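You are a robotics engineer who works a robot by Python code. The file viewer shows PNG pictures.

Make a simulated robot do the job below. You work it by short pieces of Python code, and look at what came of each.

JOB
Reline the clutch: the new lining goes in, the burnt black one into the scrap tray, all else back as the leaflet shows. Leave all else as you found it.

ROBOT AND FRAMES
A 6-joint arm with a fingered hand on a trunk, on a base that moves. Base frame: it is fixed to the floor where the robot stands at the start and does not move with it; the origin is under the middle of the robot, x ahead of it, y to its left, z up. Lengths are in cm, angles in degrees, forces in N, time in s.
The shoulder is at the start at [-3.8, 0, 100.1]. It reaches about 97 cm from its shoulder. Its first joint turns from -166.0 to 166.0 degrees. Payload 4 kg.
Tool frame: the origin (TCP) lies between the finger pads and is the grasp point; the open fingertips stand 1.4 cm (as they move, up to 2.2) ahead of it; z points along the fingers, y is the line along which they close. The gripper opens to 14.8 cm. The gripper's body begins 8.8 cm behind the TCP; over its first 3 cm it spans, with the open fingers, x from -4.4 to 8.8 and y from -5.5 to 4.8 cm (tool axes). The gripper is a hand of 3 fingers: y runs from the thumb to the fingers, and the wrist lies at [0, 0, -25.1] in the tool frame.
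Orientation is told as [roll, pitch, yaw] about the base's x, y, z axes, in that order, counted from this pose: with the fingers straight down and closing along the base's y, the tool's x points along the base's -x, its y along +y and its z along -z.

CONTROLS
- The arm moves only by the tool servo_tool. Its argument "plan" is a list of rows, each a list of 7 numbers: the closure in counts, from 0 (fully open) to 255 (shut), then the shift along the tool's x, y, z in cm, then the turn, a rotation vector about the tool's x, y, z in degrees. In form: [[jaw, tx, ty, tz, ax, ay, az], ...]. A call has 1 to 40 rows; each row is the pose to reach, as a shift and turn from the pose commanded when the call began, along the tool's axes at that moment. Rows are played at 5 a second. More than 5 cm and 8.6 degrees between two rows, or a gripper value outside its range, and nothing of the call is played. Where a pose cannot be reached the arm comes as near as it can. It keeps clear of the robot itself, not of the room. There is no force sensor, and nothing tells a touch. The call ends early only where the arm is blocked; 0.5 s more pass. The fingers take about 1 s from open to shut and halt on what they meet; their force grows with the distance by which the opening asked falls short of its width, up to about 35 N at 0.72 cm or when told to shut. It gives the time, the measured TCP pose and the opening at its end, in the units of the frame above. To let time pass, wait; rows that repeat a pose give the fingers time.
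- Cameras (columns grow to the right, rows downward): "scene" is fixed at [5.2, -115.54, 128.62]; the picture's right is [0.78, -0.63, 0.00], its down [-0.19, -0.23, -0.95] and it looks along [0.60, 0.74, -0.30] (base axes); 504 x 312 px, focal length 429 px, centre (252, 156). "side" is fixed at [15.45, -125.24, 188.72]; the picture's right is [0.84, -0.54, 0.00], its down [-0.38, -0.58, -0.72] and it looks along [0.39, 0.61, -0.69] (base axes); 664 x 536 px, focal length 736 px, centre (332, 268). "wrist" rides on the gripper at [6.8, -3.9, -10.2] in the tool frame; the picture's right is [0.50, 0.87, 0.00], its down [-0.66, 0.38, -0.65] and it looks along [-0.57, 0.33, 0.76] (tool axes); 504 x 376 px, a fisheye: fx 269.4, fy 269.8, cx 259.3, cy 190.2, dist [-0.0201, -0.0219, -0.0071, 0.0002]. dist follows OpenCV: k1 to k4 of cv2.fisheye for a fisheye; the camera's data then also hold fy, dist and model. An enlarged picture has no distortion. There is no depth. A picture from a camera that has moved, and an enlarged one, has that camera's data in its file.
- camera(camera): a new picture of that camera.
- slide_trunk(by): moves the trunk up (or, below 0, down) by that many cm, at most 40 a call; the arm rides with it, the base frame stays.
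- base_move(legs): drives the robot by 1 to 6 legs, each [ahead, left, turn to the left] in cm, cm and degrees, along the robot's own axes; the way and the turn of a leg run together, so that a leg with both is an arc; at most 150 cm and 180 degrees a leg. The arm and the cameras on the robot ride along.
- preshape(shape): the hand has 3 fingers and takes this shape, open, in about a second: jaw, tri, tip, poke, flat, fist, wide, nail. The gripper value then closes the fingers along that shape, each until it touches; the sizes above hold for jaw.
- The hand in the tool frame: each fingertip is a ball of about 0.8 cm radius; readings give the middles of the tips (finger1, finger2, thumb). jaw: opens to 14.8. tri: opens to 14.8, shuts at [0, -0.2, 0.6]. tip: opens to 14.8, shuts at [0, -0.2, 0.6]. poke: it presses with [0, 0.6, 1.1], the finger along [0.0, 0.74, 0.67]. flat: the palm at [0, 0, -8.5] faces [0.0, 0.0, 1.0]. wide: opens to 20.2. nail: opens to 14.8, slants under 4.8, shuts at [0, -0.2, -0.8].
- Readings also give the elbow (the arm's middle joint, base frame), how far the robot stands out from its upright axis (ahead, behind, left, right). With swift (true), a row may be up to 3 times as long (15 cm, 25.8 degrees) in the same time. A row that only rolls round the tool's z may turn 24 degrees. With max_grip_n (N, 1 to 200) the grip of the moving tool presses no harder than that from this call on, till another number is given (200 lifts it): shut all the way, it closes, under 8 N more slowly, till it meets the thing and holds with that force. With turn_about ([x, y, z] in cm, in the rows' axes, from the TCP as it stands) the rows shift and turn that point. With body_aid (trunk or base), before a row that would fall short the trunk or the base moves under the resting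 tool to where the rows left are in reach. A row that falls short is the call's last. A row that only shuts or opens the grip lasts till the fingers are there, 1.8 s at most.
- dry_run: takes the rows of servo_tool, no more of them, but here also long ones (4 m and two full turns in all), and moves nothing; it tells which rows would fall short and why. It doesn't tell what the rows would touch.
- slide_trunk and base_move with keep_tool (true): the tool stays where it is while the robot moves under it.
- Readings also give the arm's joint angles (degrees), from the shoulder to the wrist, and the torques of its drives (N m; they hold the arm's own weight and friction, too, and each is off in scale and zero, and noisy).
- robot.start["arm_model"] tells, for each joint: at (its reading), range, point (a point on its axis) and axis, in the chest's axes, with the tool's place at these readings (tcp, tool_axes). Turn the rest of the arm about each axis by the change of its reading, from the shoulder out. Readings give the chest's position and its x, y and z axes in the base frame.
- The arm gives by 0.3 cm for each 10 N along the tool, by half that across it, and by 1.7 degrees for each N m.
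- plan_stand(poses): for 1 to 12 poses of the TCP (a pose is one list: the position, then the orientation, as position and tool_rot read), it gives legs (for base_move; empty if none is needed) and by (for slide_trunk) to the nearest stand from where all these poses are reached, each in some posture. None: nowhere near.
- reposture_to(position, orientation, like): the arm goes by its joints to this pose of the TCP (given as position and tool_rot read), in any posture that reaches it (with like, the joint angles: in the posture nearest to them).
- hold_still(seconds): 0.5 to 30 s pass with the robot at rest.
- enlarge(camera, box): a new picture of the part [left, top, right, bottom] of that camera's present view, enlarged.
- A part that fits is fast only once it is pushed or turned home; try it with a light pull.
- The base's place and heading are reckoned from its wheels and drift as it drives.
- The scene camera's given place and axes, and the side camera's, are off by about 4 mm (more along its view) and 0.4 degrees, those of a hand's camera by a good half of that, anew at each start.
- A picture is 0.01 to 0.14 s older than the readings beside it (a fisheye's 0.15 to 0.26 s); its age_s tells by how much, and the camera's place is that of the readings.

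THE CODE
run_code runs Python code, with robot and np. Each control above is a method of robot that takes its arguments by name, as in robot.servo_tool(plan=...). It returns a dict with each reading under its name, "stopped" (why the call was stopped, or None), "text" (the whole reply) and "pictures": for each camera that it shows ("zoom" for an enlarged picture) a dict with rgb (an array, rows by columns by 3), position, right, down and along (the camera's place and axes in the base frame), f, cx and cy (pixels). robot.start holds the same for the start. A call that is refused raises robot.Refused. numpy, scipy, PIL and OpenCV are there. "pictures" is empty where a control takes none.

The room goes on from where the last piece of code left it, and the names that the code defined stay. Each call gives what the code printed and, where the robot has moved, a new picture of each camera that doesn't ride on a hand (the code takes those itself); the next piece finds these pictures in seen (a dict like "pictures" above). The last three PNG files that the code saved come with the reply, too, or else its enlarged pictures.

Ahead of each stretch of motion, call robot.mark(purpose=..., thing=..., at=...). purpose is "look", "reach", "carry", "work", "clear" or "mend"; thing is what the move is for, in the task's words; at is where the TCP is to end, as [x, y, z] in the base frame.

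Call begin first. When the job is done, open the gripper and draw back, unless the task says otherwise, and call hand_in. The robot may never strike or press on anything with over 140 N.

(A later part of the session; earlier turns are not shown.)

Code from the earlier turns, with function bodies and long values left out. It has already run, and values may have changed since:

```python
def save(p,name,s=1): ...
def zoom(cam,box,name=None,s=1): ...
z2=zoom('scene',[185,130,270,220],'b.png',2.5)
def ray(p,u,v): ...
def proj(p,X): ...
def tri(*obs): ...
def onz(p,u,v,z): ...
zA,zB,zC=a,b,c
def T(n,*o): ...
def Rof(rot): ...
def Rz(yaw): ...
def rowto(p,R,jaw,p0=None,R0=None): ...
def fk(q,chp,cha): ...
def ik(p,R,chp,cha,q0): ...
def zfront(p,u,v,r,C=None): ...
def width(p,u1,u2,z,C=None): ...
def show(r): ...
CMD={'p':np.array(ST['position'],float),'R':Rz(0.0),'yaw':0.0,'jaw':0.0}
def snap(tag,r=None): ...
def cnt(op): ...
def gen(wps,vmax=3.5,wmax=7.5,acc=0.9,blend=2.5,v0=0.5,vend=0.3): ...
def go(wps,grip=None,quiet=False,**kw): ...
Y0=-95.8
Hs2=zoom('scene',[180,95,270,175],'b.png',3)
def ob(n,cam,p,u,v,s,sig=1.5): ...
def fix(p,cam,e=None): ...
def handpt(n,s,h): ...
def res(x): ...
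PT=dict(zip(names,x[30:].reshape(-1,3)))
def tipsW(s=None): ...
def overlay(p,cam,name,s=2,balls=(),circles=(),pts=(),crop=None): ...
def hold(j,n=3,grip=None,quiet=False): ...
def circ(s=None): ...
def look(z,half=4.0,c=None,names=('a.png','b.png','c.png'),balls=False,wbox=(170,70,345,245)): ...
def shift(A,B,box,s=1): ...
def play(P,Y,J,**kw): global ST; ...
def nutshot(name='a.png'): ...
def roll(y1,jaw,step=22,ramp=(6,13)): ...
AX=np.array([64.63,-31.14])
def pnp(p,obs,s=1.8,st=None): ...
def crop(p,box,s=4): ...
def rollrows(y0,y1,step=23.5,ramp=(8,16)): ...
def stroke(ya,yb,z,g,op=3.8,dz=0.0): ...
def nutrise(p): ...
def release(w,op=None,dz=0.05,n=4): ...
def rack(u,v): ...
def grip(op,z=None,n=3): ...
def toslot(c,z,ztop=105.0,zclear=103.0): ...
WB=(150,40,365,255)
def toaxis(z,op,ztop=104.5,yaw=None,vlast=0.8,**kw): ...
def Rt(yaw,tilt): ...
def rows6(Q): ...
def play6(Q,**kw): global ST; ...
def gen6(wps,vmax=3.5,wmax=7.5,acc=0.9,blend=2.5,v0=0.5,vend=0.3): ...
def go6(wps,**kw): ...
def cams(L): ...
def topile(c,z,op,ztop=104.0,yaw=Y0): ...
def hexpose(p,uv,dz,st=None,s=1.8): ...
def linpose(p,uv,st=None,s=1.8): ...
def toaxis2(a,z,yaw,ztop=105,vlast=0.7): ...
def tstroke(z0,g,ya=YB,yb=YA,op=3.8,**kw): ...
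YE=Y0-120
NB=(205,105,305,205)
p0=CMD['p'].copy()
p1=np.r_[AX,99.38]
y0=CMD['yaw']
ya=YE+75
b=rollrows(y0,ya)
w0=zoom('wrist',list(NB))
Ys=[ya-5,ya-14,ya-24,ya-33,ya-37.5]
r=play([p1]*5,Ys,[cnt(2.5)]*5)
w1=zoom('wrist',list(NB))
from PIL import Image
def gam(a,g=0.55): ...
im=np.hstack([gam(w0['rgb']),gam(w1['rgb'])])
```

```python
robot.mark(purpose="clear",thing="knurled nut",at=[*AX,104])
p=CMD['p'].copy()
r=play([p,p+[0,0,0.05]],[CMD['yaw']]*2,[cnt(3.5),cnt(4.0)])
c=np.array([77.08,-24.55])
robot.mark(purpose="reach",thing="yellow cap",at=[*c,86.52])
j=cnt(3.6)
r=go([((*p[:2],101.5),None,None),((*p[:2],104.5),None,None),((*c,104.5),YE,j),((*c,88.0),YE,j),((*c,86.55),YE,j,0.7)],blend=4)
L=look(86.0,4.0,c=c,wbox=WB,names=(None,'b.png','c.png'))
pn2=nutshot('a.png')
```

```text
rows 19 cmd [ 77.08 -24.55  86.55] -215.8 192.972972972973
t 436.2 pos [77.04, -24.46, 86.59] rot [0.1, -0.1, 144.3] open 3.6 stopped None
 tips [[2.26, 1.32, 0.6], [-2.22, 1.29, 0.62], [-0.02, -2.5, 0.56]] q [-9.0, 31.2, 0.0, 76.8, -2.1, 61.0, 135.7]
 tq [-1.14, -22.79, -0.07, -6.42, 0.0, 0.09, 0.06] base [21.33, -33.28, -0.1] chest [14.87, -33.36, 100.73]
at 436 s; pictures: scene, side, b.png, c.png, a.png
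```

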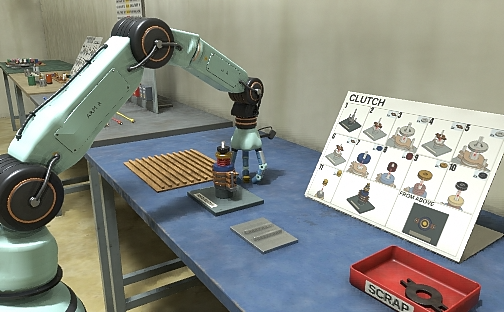

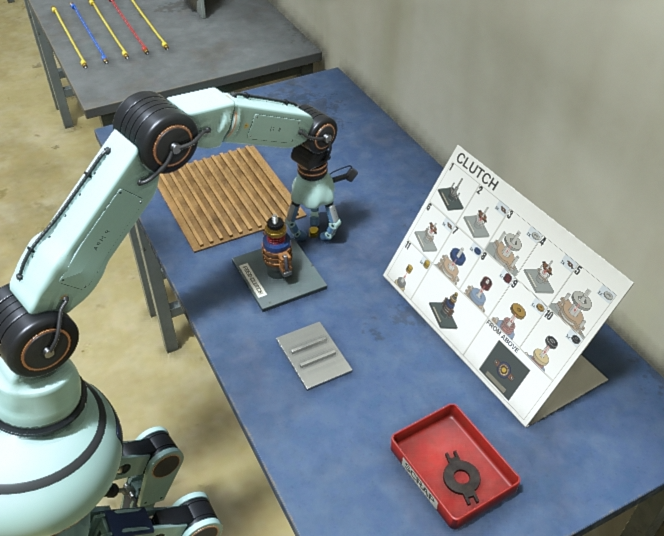

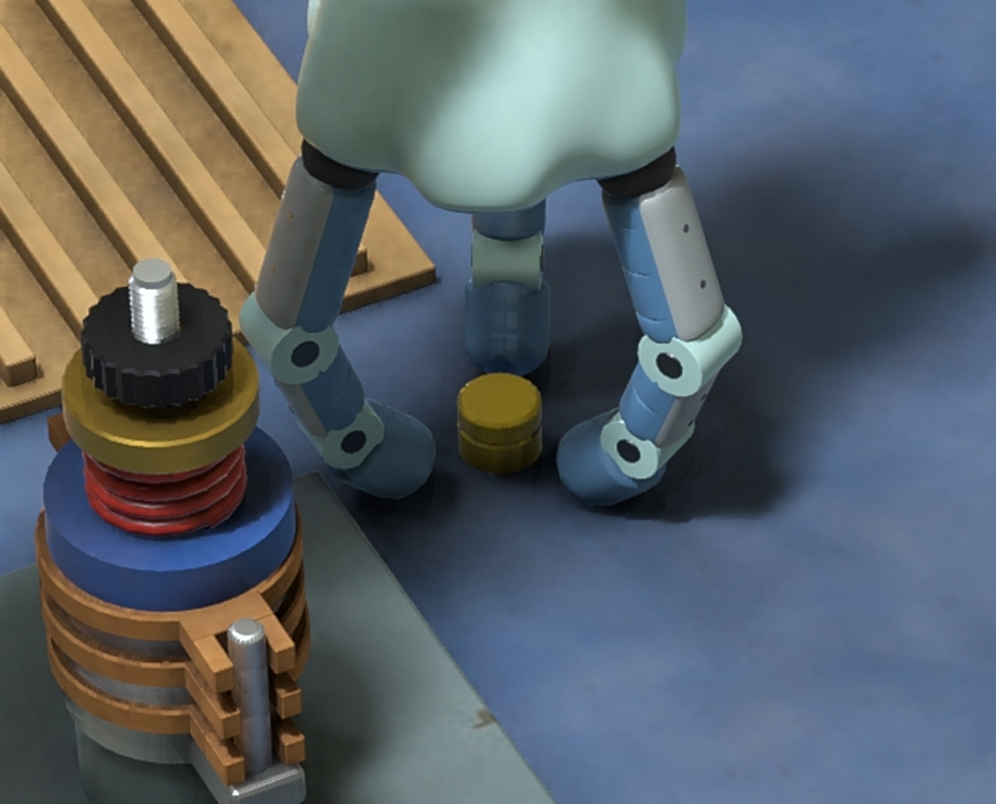

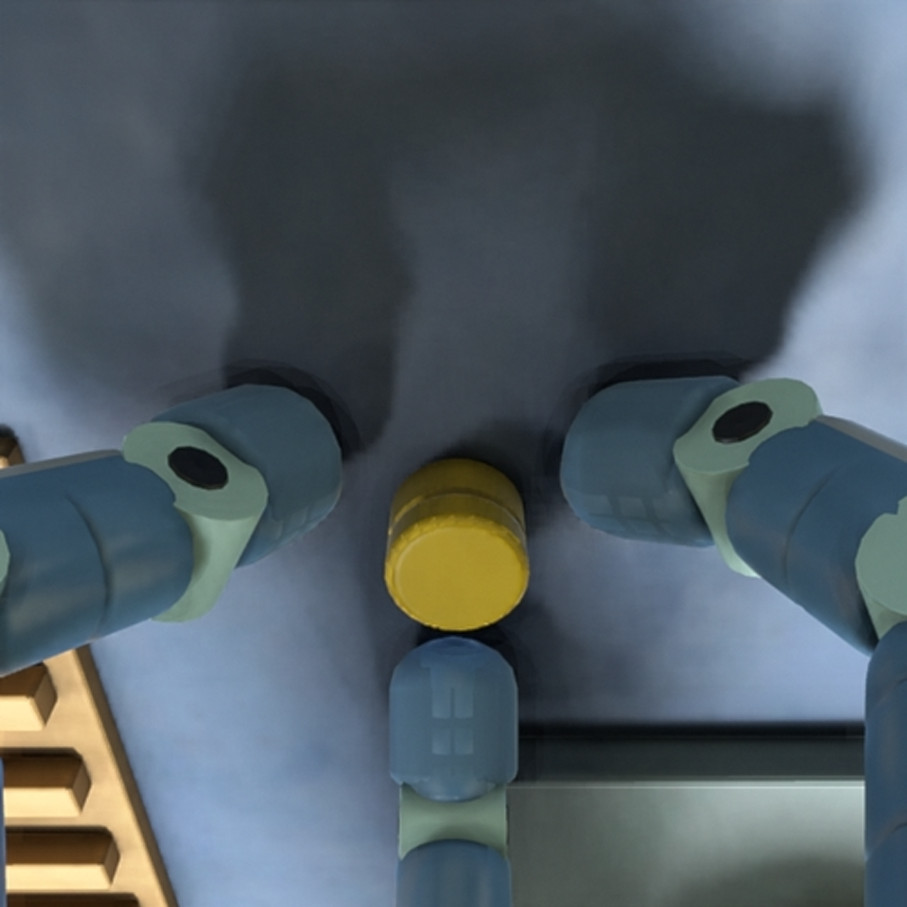

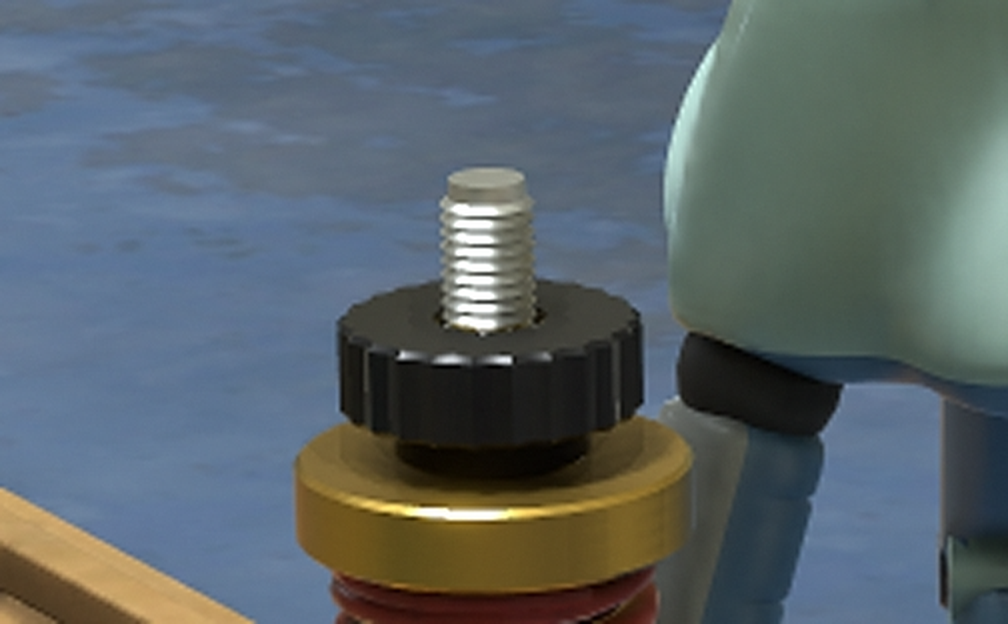

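```python
p=CMD['p'].copy()
r=play([p+[0,0,-0.03],p+[0,0,-0.1],p+[0,0,-0.13],p+[0,0,-0.13]],[YE]*4,[cnt(2.6),cnt(1.7),cnt(1.25),cnt(1.25)],max_grip_n=12); show(r); print(circ())
w=zoom('wrist',list(WB)); save(w,'a.png',1.2)
if 1.3<r['opening']<2.4:
    robot.mark(purpose="carry",thing="yellow cap",at=[*AX,101.5])
    a=np.array([64.60,-31.12]); p=CMD['p']
    r=go([((*p[:2],88.0),None,None,0.8),((*p[:2],105.5),None,None),((*a,105.5),None,None),((*a,103.6),None,None),((*a,102.7),None,None,0.6)],blend=4)
    L=look(101.2,4.0,wbox=WB)
```

```text
t 438.0 pos [77.04, -24.35, 86.5] rot [0.1, -0.1, 144.3] open 2.2 stopped None
 tips [[1.22, 0.69, 0.45], [-1.3, 0.7, 0.42], [-0.03, -1.6, 0.46]] q [-9.2, 31.3, 0.0, 76.9, -2.1, 60.9, 135.9]
 tq [-1.13, -22.36, -0.56, -6.69, 0.1, 0.18, 0.03] base [21.33, -33.28, -0.1] chest [14.87, -33.36, 100.73]
(array([-0.04, -0.11]), np.float64(1.39), array([ 77.07, -24.24,  86.06]))
rows 19 cmd [ 64.6  -31.12 102.7 ] -215.8 233.46283783783784
t 442.2 pos [64.53, -30.96, 102.63] rot [0.1, -0.1, 144.3] open 2.23 stopped None
 tips [[1.22, 0.69, 0.45], [-1.3, 0.7, 0.42], [0.1, -1.68, 0.45]] q [-3.4, 3.2, 0.0, 94.5, -0.8, 71.2, 129.4]
 tq [-0.48, -15.12, -0.54, -7.12, 0.07, -0.02, 0.04] base [21.33, -33.28, -0.1] chest [14.88, -33.36, 100.73]
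at 442 s; pictures: scene, side, a.png, b.png, c.png
```

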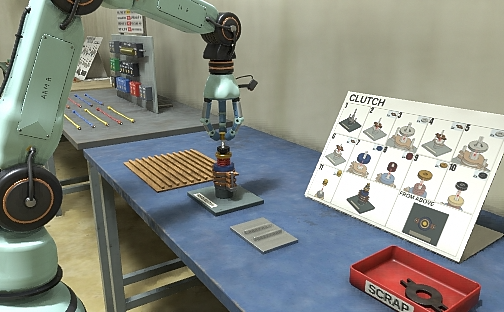

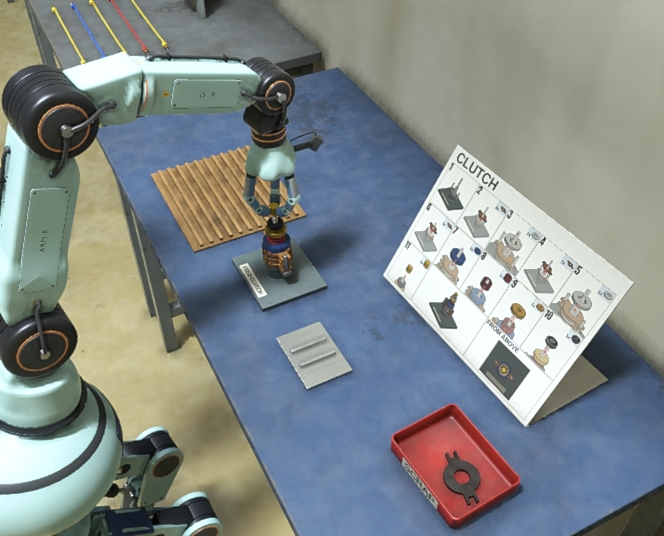

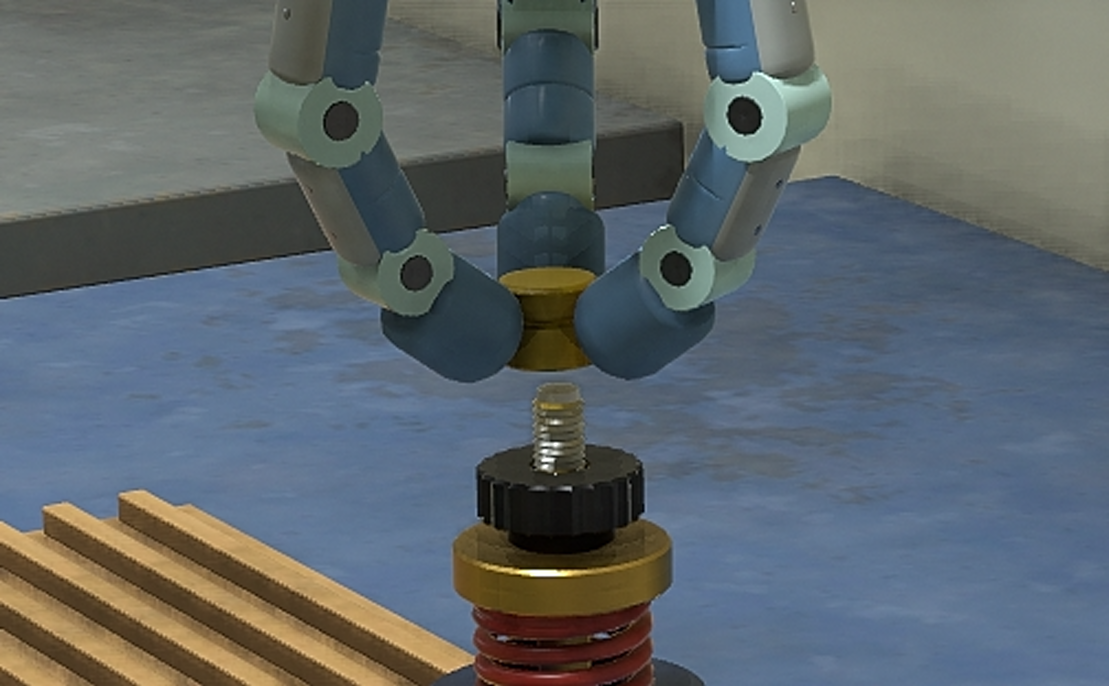

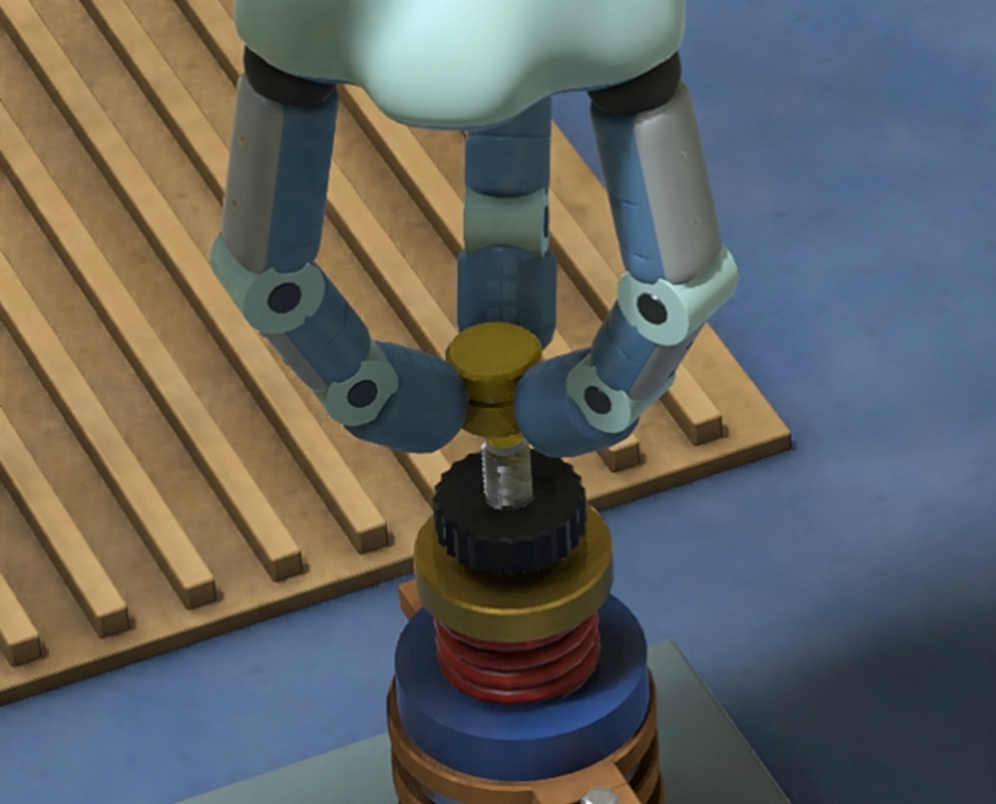

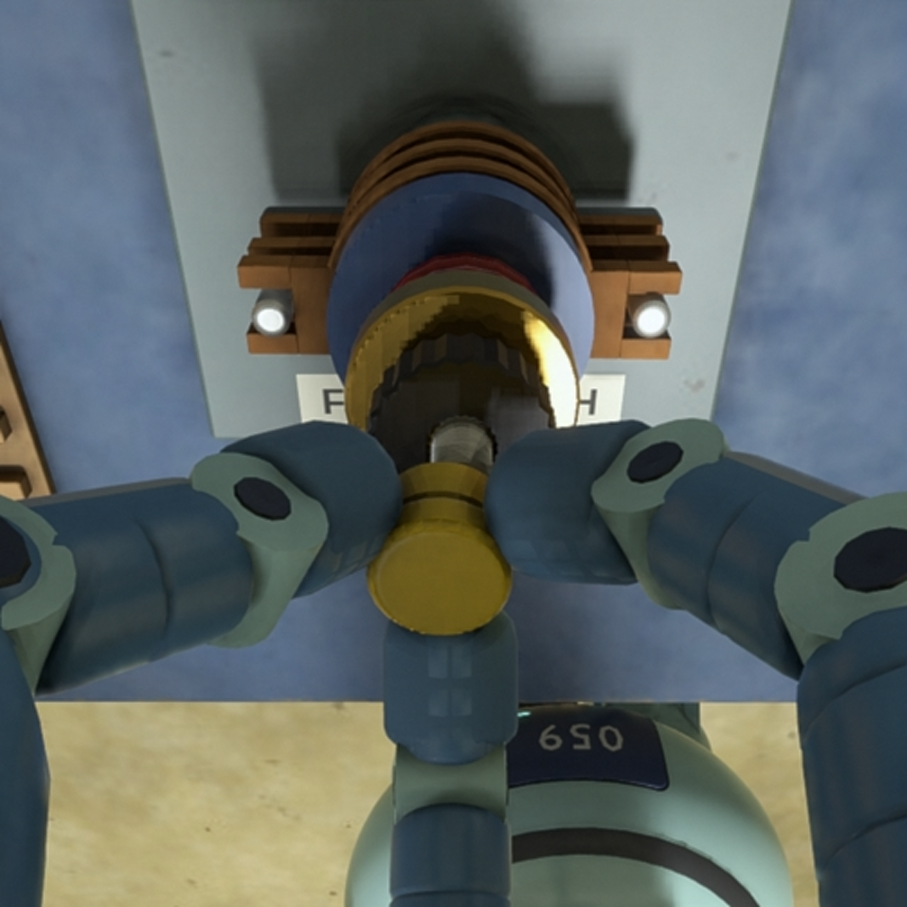

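```python
a=np.array([64.55,-31.41])
r=go([((*a,102.4),None,None,0.25)],vend=0.12)
L=look(101.2,4.0,wbox=WB,names=(None,'b.png','c.png'))
pc=zoom('scene',[203,128,245,154]); save(pc,'a.png',2)
```

```text
rows 2 cmd [ 64.55 -31.41 102.4 ] -215.8 233.46283783783784
t 442.9 pos [64.49, -31.22, 102.62] rot [0.0, -0.1, 144.3] open 2.23 stopped None
 tips [[1.22, 0.69, 0.45], [-1.3, 0.7, 0.42], [0.1, -1.68, 0.45]] q [-3.0, 3.1, 0.0, 94.9, -0.7, 70.9, 128.9]
 tq [-0.67, -15.25, -0.33, -7.06, 0.14, 0.0, 0.0] base [21.33, -33.28, -0.1] chest [14.87, -33.36, 100.73]
at 443 s; pictures: scene, side, b.png, c.png, a.png
```

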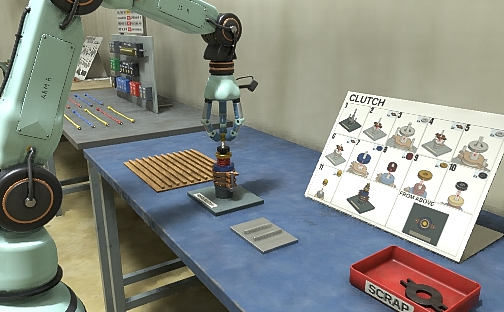

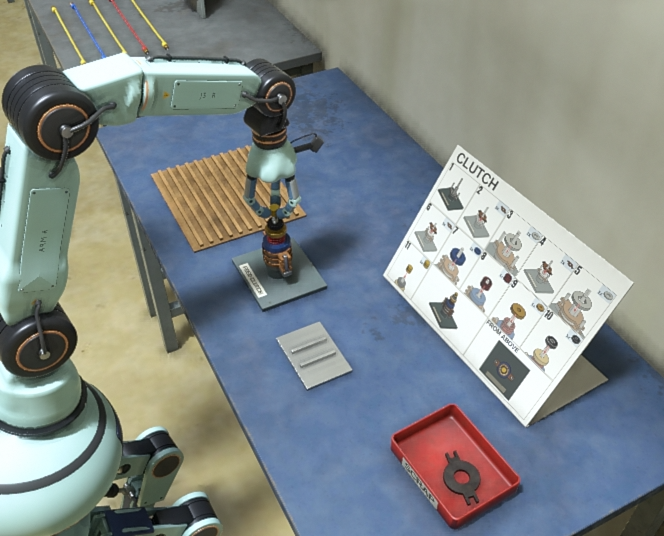

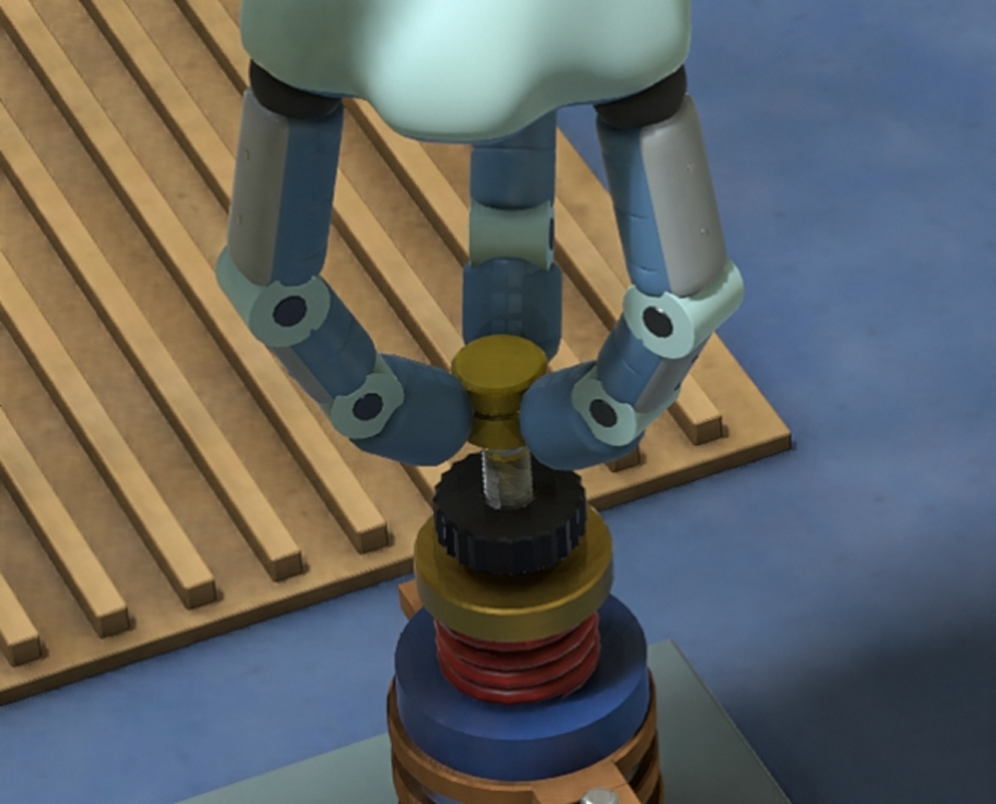

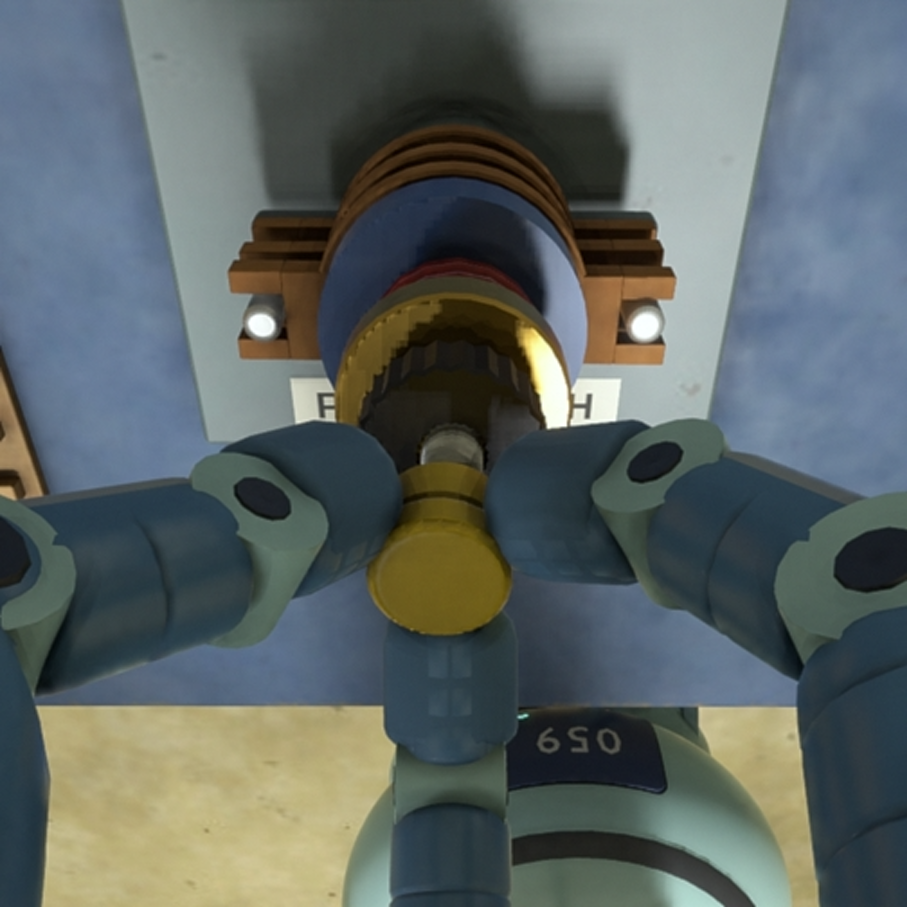

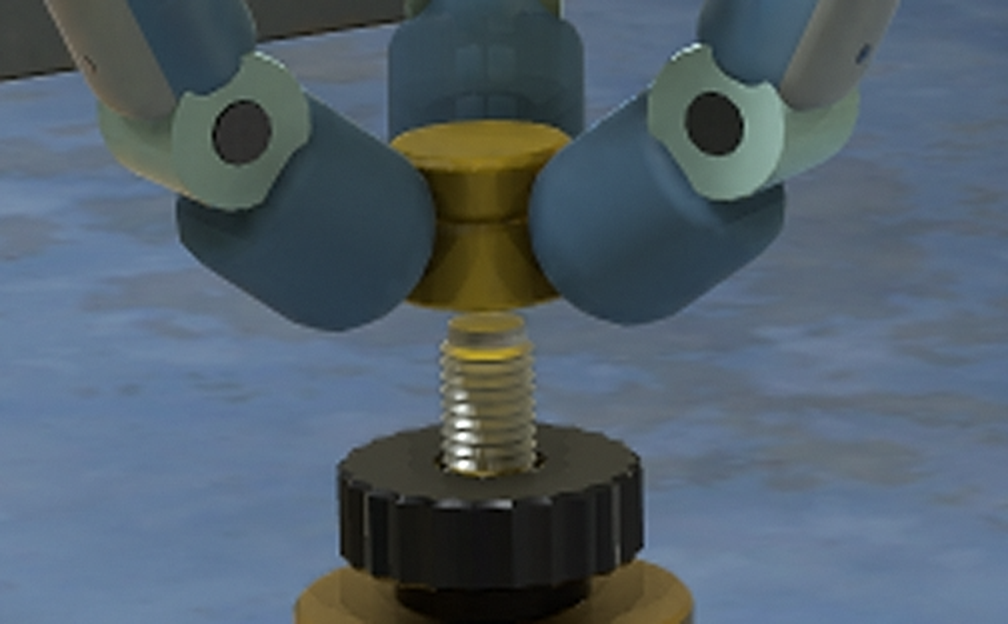

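```python
a=np.array([64.49,-31.50])
r=go([((*a,102.25),None,None,0.15),((*a,101.7),None,None,0.2)],blend=0.05,vend=0.12); print(circ())
L=look(101.2,4.0,wbox=WB,names=(None,None,'c.png'))
pc=zoom('scene',[203,128,245,154]); save(pc,'a.png',2)
```

```text
rows 4 cmd [ 64.49 -31.5  101.7 ] -215.8 233.46283783783784
t 444.2 pos [64.37, -31.33, 101.7] rot [0.0, 0.0, 144.3] open 2.17 stopped None
 tips [[1.25, 0.62, 0.36], [-1.3, 0.7, 0.42], [0.1, -1.68, 0.45]] q [-2.8, 3.2, 0.0, 96.1, -0.6, 69.5, 128.8]
 tq [0.34, -13.81, -0.35, -6.43, -0.28, 0.45, 0.05] base [21.33, -33.28, -0.1] chest [14.89, -33.35, 100.73]
(array([-0.05, -0.17]), np.float64(1.44), array([ 64.43, -31.16, 101.29]))
at 444 s; pictures: scene, side, c.png, a.png
```

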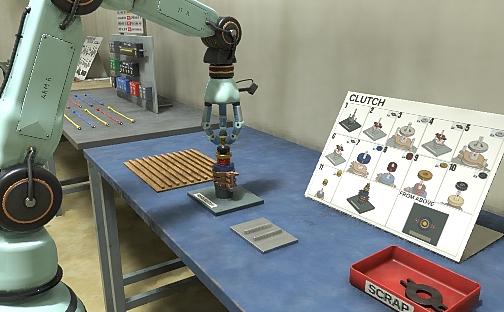

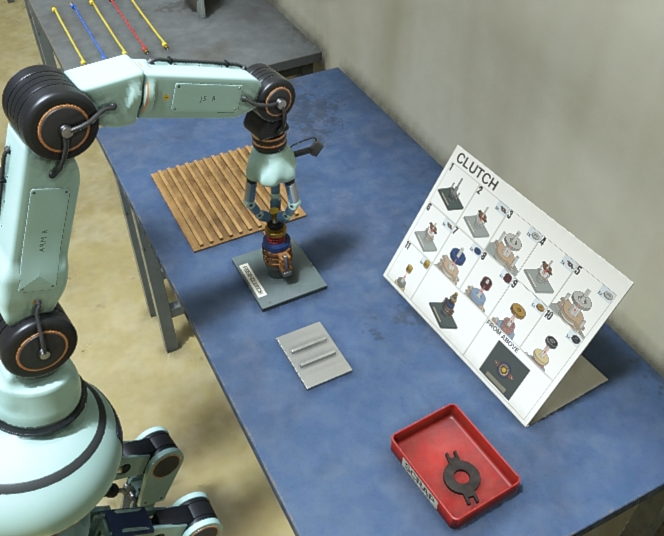

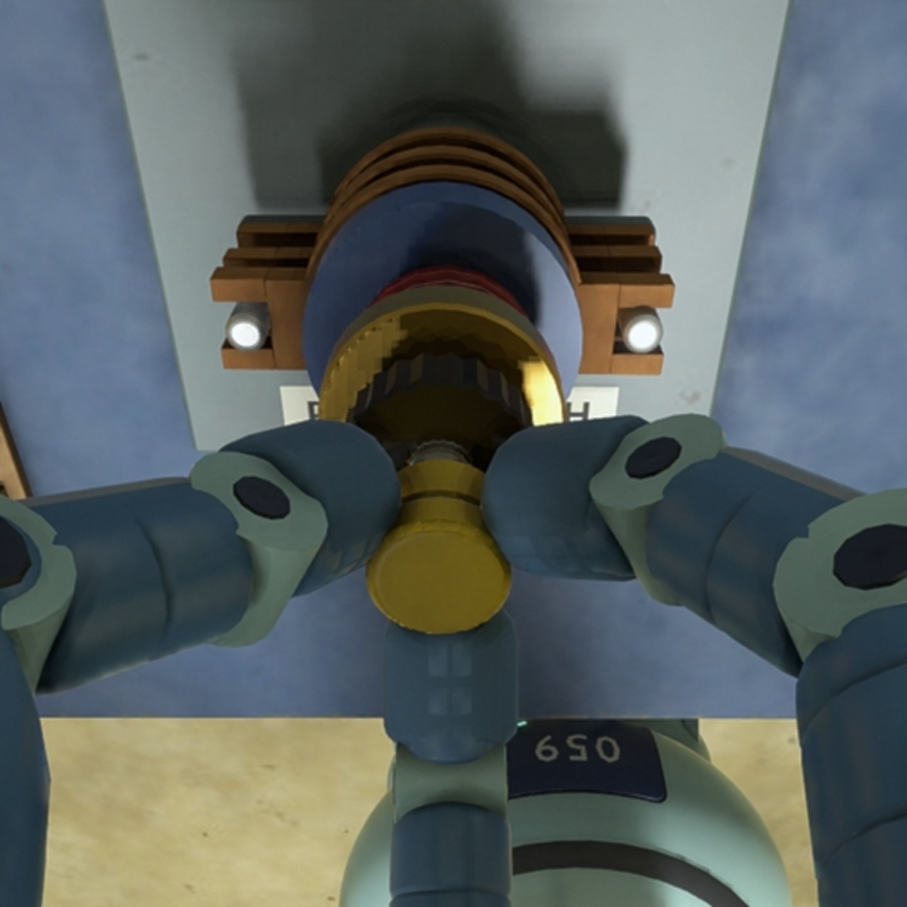

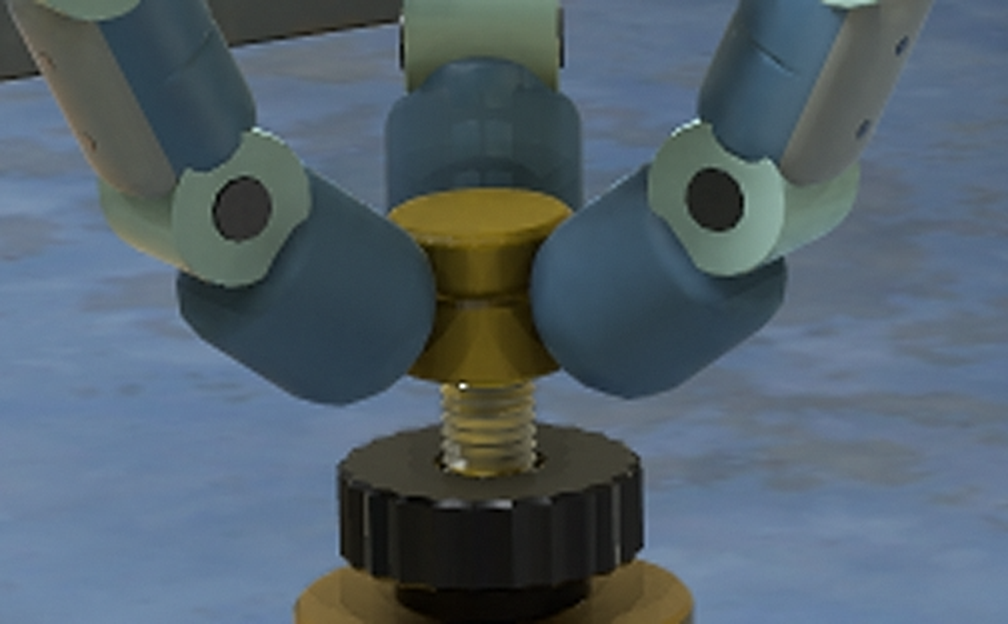

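```python
q=fix(pc,'scene')
print('home top',proj(q,PT['cap'])*2,'shaft top',proj(q,PT['shaft'])*2)
robot.mark(purpose="work",thing="yellow cap",at=[64.52,-31.45,101.2])
a=np.array([64.52,-31.45])
P=[np.r_[a,z] for z in (101.55,101.4,101.27,101.17,101.17)]
r=play(P,[YE]*5,[CMD['jaw']]*5,max_grip_n=20); show(r)
L=look(101.2,4.0,wbox=WB,names=(None,None,'c.png'))
pc=zoom('scene',[203,128,245,154]); save(pc,'a.png',2)
```

```text
home top [[483.61  264.929]] shaft top [[485.834 331.643]]
t 445.2 pos [64.45, -31.19, 101.27] rot [0.0, -0.1, 144.3] open 2.24 stopped None
 tips [[1.17, 0.59, 0.42], [-1.26, 0.68, 0.4], [0.0, -1.63, 0.4]] q [-2.9, 3.5, 0.0, 96.4, -0.7, 68.9, 128.9]
 tq [-1.07, -14.52, -0.09, -6.34, 0.06, 0.03, 0.02] base [21.33, -33.28, -0.1] chest [14.87, -33.36, 100.73]
at 445 s; pictures: scene, side, c.png, a.png
```

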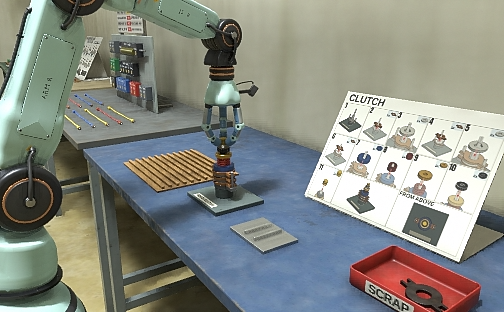

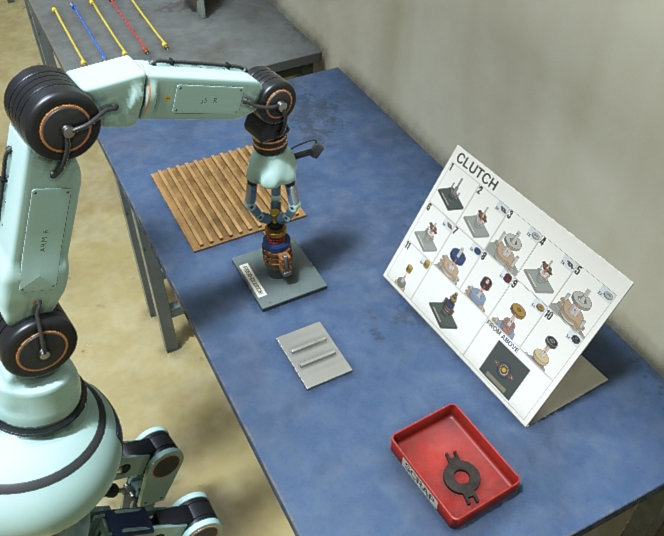

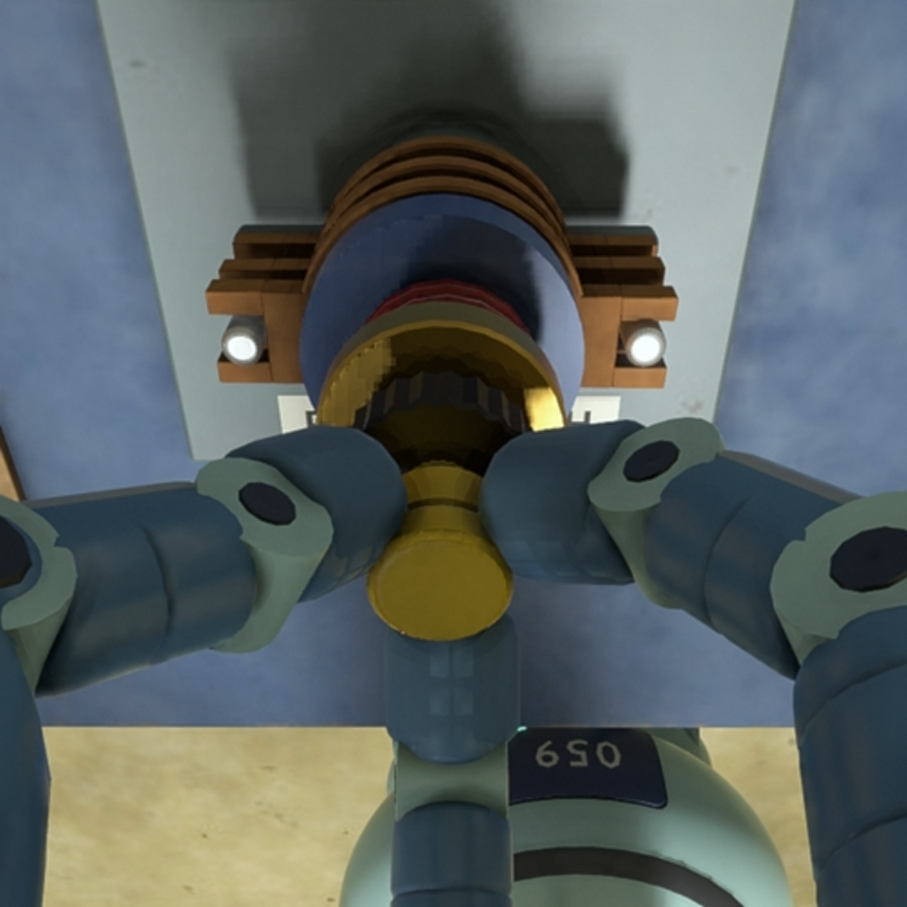

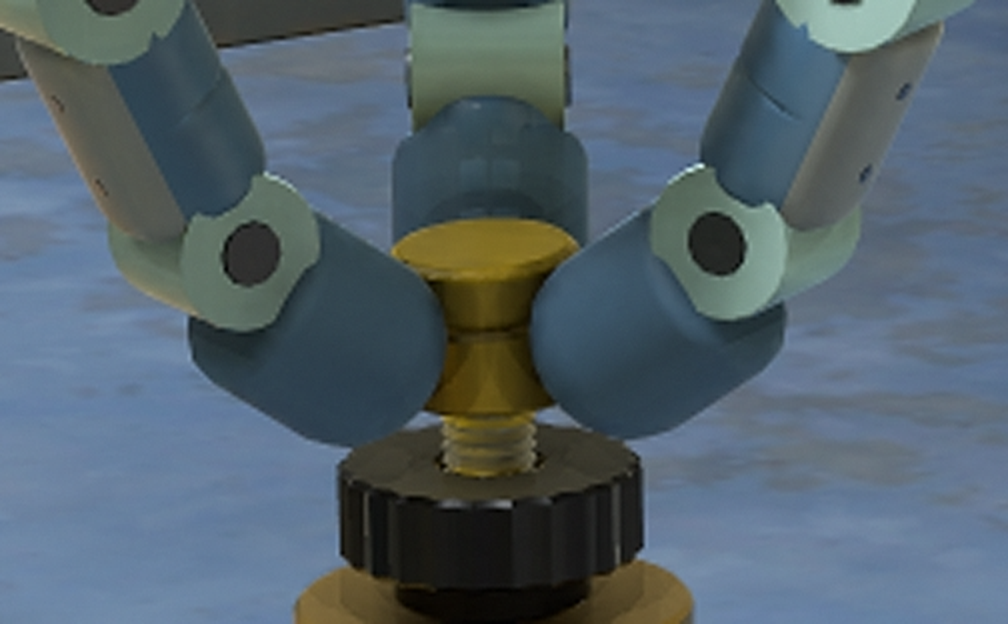

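```python
a=np.array([64.52,-31.42])
P=[np.r_[a,z] for z in (101.05,100.95,100.87,100.87)]
r=play(P,[YE]*4,[CMD['jaw']]*4); show(r)
L=look(101.2,4.0,wbox=WB,names=(None,None,'c.png'))
pc2=zoom('scene',[203,128,245,154]); save(pc2,'a.png',2)
import os as _os
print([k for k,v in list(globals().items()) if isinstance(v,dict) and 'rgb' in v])
print(sorted(_os.listdir('.')))
```

```text
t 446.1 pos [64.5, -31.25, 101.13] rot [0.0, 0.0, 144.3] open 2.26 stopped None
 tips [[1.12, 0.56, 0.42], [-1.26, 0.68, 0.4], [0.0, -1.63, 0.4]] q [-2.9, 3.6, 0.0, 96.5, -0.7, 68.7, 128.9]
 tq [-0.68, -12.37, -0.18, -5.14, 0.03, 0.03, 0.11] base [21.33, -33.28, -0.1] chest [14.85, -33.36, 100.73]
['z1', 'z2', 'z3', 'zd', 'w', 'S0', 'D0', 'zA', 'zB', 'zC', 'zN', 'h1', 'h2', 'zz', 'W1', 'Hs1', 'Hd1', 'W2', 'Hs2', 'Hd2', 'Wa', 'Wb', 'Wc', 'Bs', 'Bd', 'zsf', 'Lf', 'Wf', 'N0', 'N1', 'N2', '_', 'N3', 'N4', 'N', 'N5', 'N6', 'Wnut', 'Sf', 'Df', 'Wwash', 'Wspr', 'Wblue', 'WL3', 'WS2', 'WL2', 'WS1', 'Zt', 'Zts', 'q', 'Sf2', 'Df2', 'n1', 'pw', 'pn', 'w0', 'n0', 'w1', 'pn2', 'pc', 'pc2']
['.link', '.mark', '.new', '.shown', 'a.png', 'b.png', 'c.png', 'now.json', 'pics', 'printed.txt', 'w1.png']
at 446 s; pictures: scene, side, c.png, a.png
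```

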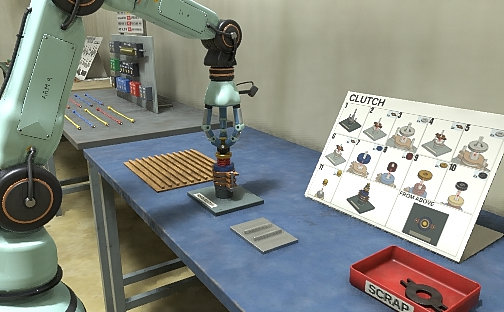

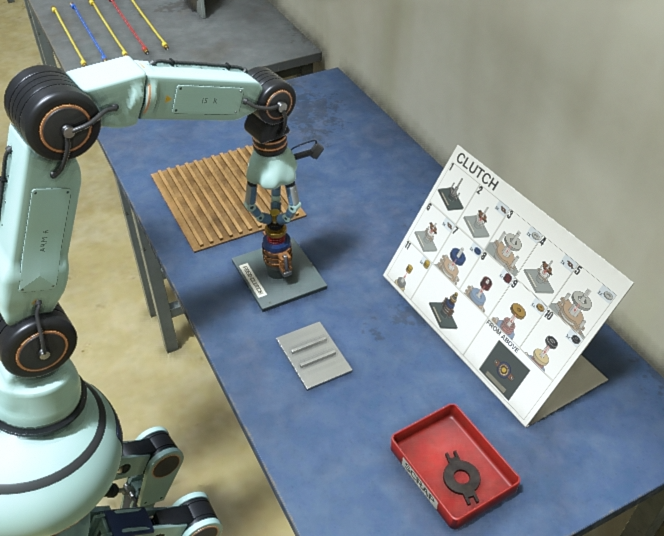

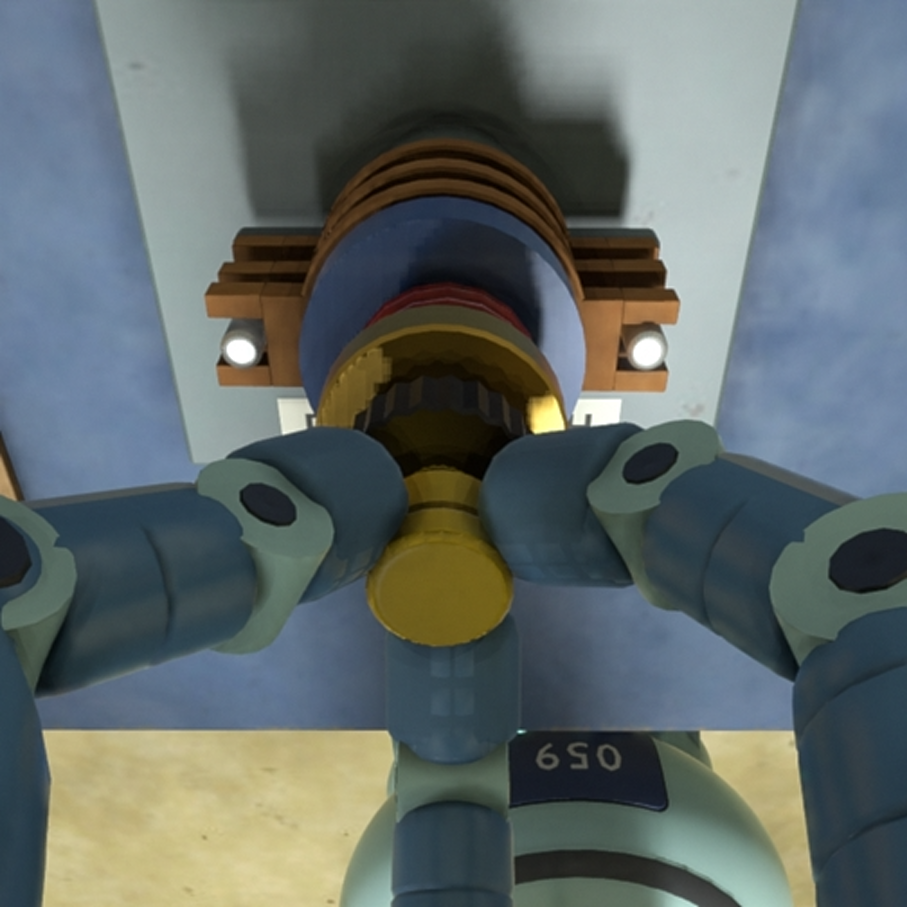

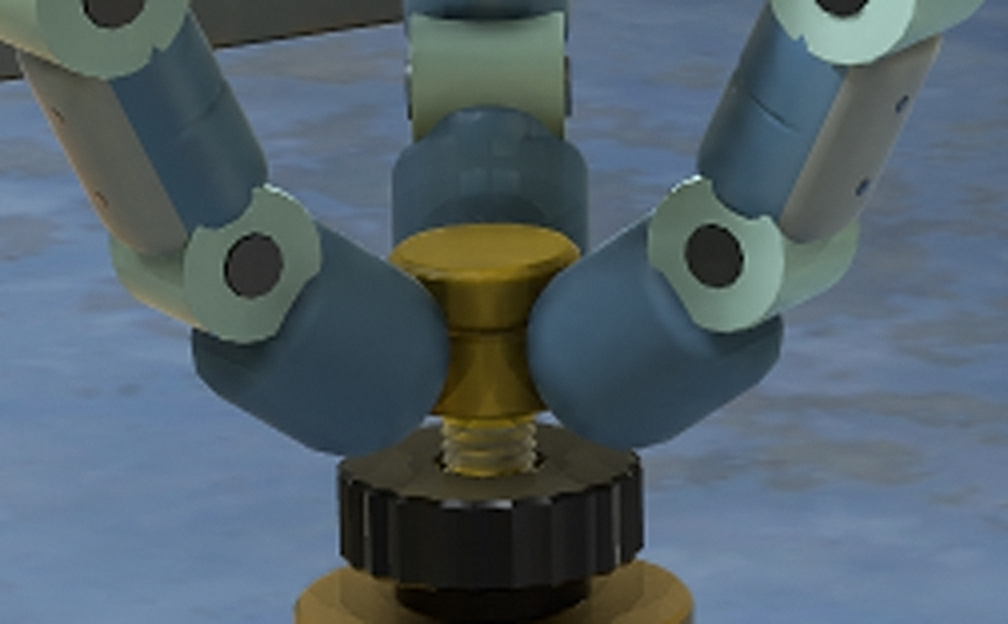

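```python
import cv2
def warp(src,dst,s=2):
    def Kr(p): return np.array([[p['f'],0,p['cx']],[0,p['f'],p['cy']],[0,0,1]])@np.array([p['right'],p['down'],p['along']])
    H=np.diag([s,s,1.])@Kr(dst)@np.linalg.inv(Kr(src))
    h,w_=dst['rgb'].shape[:2]
    return cv2.warpPerspective(src['rgb'],H,(w_*s,h*s),flags=cv2.INTER_CUBIC)
for k in ['z1','z2','z3','zd','zA','zB','zC','zN','h1','h2','zz','Hs1','Hs2','Bs','zsf','N0']:
    v=globals()[k]; u=proj(v,PT['cap'])[0]
    print(k,np.round(v['position'],1),round(v['f']),u.round(0),v['rgb'].shape[:2])
```

```text
z1 [   5.2 -115.5  128.6] 1486 [-461.  -60.] (312, 504)
z2 [   5.2 -115.5  128.6] 1486 [245.  26.] (312, 504)
z3 [  15.4 -125.2  188.7] 4643 [  92. -613.] (536, 664)
zd [  15.4 -125.2  188.7] 4385 [340.  76.] (536, 664)
zA [   5.2 -115.5  128.6] 2346 [  50. -369.] (312, 504)
zB [   5.2 -115.5  128.6] 1728 [446.  25.] (312, 504)
zC [  15.4 -125.2  188.7] 2716 [514. 324.] (536, 664)
zN [  15.4 -125.2  188.7] 4643 [  92. -613.] (536, 664)
h1 [   5.2 -115.5  128.6] 1114 [586. 150.] (312, 504)
h2 [  15.4 -125.2  188.7] 2722 [1033.   47.] (536, 664)
zz [ 18.9 -36.1 112.8] 264 [-195.  741.] (504, 504)
Hs1 [   5.2 -115.5  128.6] 1274 [164.  52.] (312, 504)
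Hs2 [   5.2 -115.5  128.6] 1672 [254. 166.] (312, 504)
Bs [   5.2 -115.5  128.6] 2541 [ 240. -184.] (312, 504)
zsf [   4.8 -116.5  128.9] 2026 [243.  33.] (312, 504)
N0 [   5.2 -115.5  128.6] 5143 [270.  43.] (312, 504)
at 446 s; pictures: none, as the robot has not moved
```

```python
cur=warp(pc2,pc2); 
ims=[warp(z2,pc2),warp(zB,pc2),warp(Hs2,pc2),cur]
im=np.hstack([x[150:620,330:650] for x in ims]).copy()
for v in (223,333,419,503): im[v-150,::4]=(255,0,0)
Image.fromarray(im).save('a.png')
```

```text
at 446 s; pictures: a.png
```

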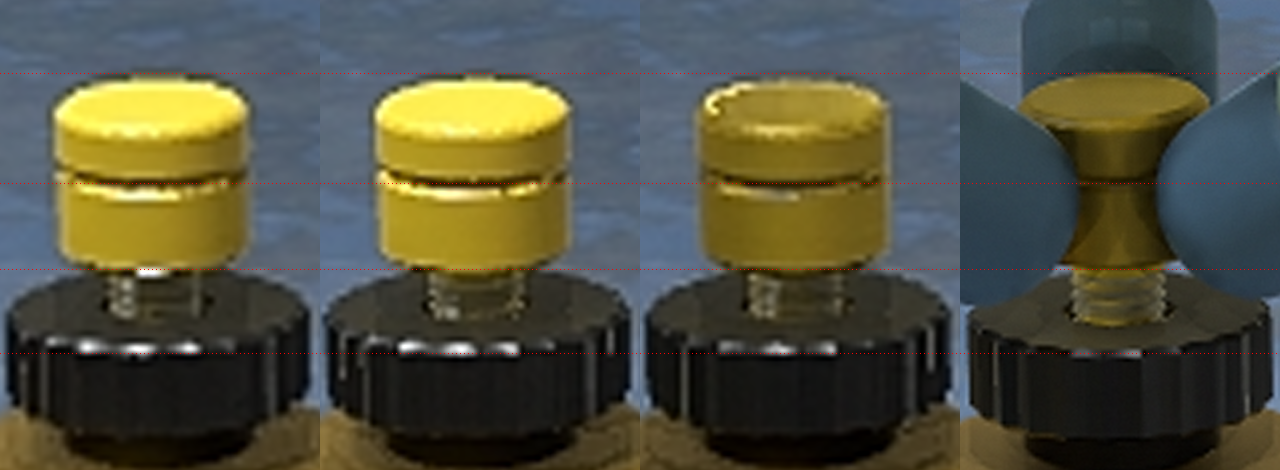

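```python
def warp(src,dst,s=2):
    def Kr(p): return np.array([[p['f'],0,p['cx']],[0,p['f'],p['cy']],[0,0,1]])@np.array([p['right'],p['down'],p['along']])
    T=lambda t: np.array([[1,0,t],[0,1,t],[0,0,1.]])
    H=T(-0.5)@np.diag([s,s,1.])@Kr(dst)@np.linalg.inv(Kr(src))@T(0.5)
    h,w_=dst['rgb'].shape[:2]
    return cv2.warpPerspective(src['rgb'],H,(w_*s,h*s),flags=cv2.INTER_CUBIC)
def capcmp(pcur,name='a.png'):
    ims=[warp(z2,pc2),warp(Hs2,pc2),warp(pcur,pc2)]
    im=np.hstack([x[190:620,330:650] for x in ims]).copy()
    for v in (228,333,423,503): im[v-190,::3]=(255,0,0)
    Image.fromarray(im).resize((1440,645),Image.LANCZOS).save(name)
capcmp(pc2)
```

```text
at 446 s; pictures: a.png
```

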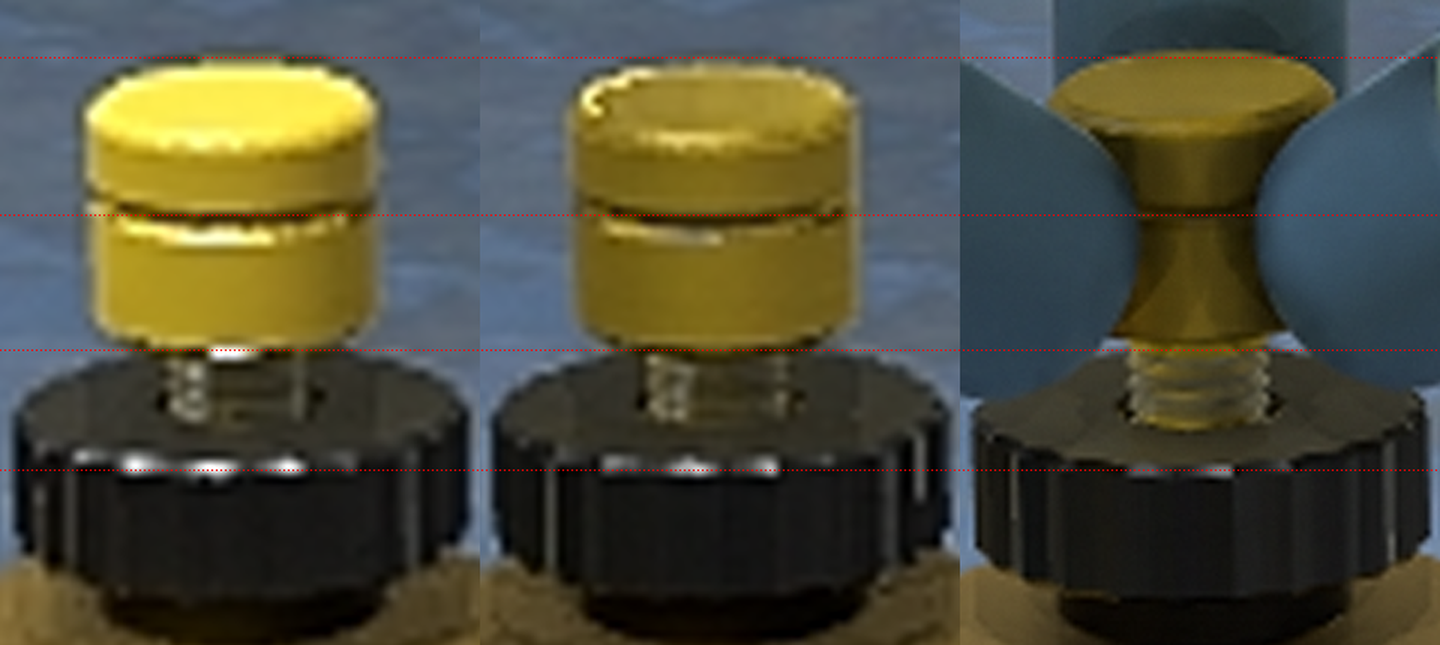

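```python
a=np.array([64.52,-31.40])
P=[np.r_[a,z] for z in (100.87,100.87,100.75,100.63,100.55,100.55)]
r=play(P,[YE]*6,[cnt(0.6)]*6,max_grip_n=25); show(r)
pc3=zoom('scene',[203,128,245,154]); save(pc3,'b.png',2); capcmp(pc3)
```

```text
t 447.5 pos [64.52, -31.34, 100.88] rot [-0.1, 0.1, 144.4] open 2.27 stopped None
 tips [[1.11, 0.61, 0.24], [-1.24, 0.74, 0.33], [0.07, -1.46, 0.42]] q [-2.9, 3.6, 0.0, 96.9, -0.6, 68.1, 128.9]
 tq [-0.3, -10.33, -0.3, -3.58, -0.06, 0.15, 0.05] base [21.33, -33.28, -0.1] chest [14.83, -33.36, 100.73]
at 448 s; pictures: scene, side, b.png, a.png
```

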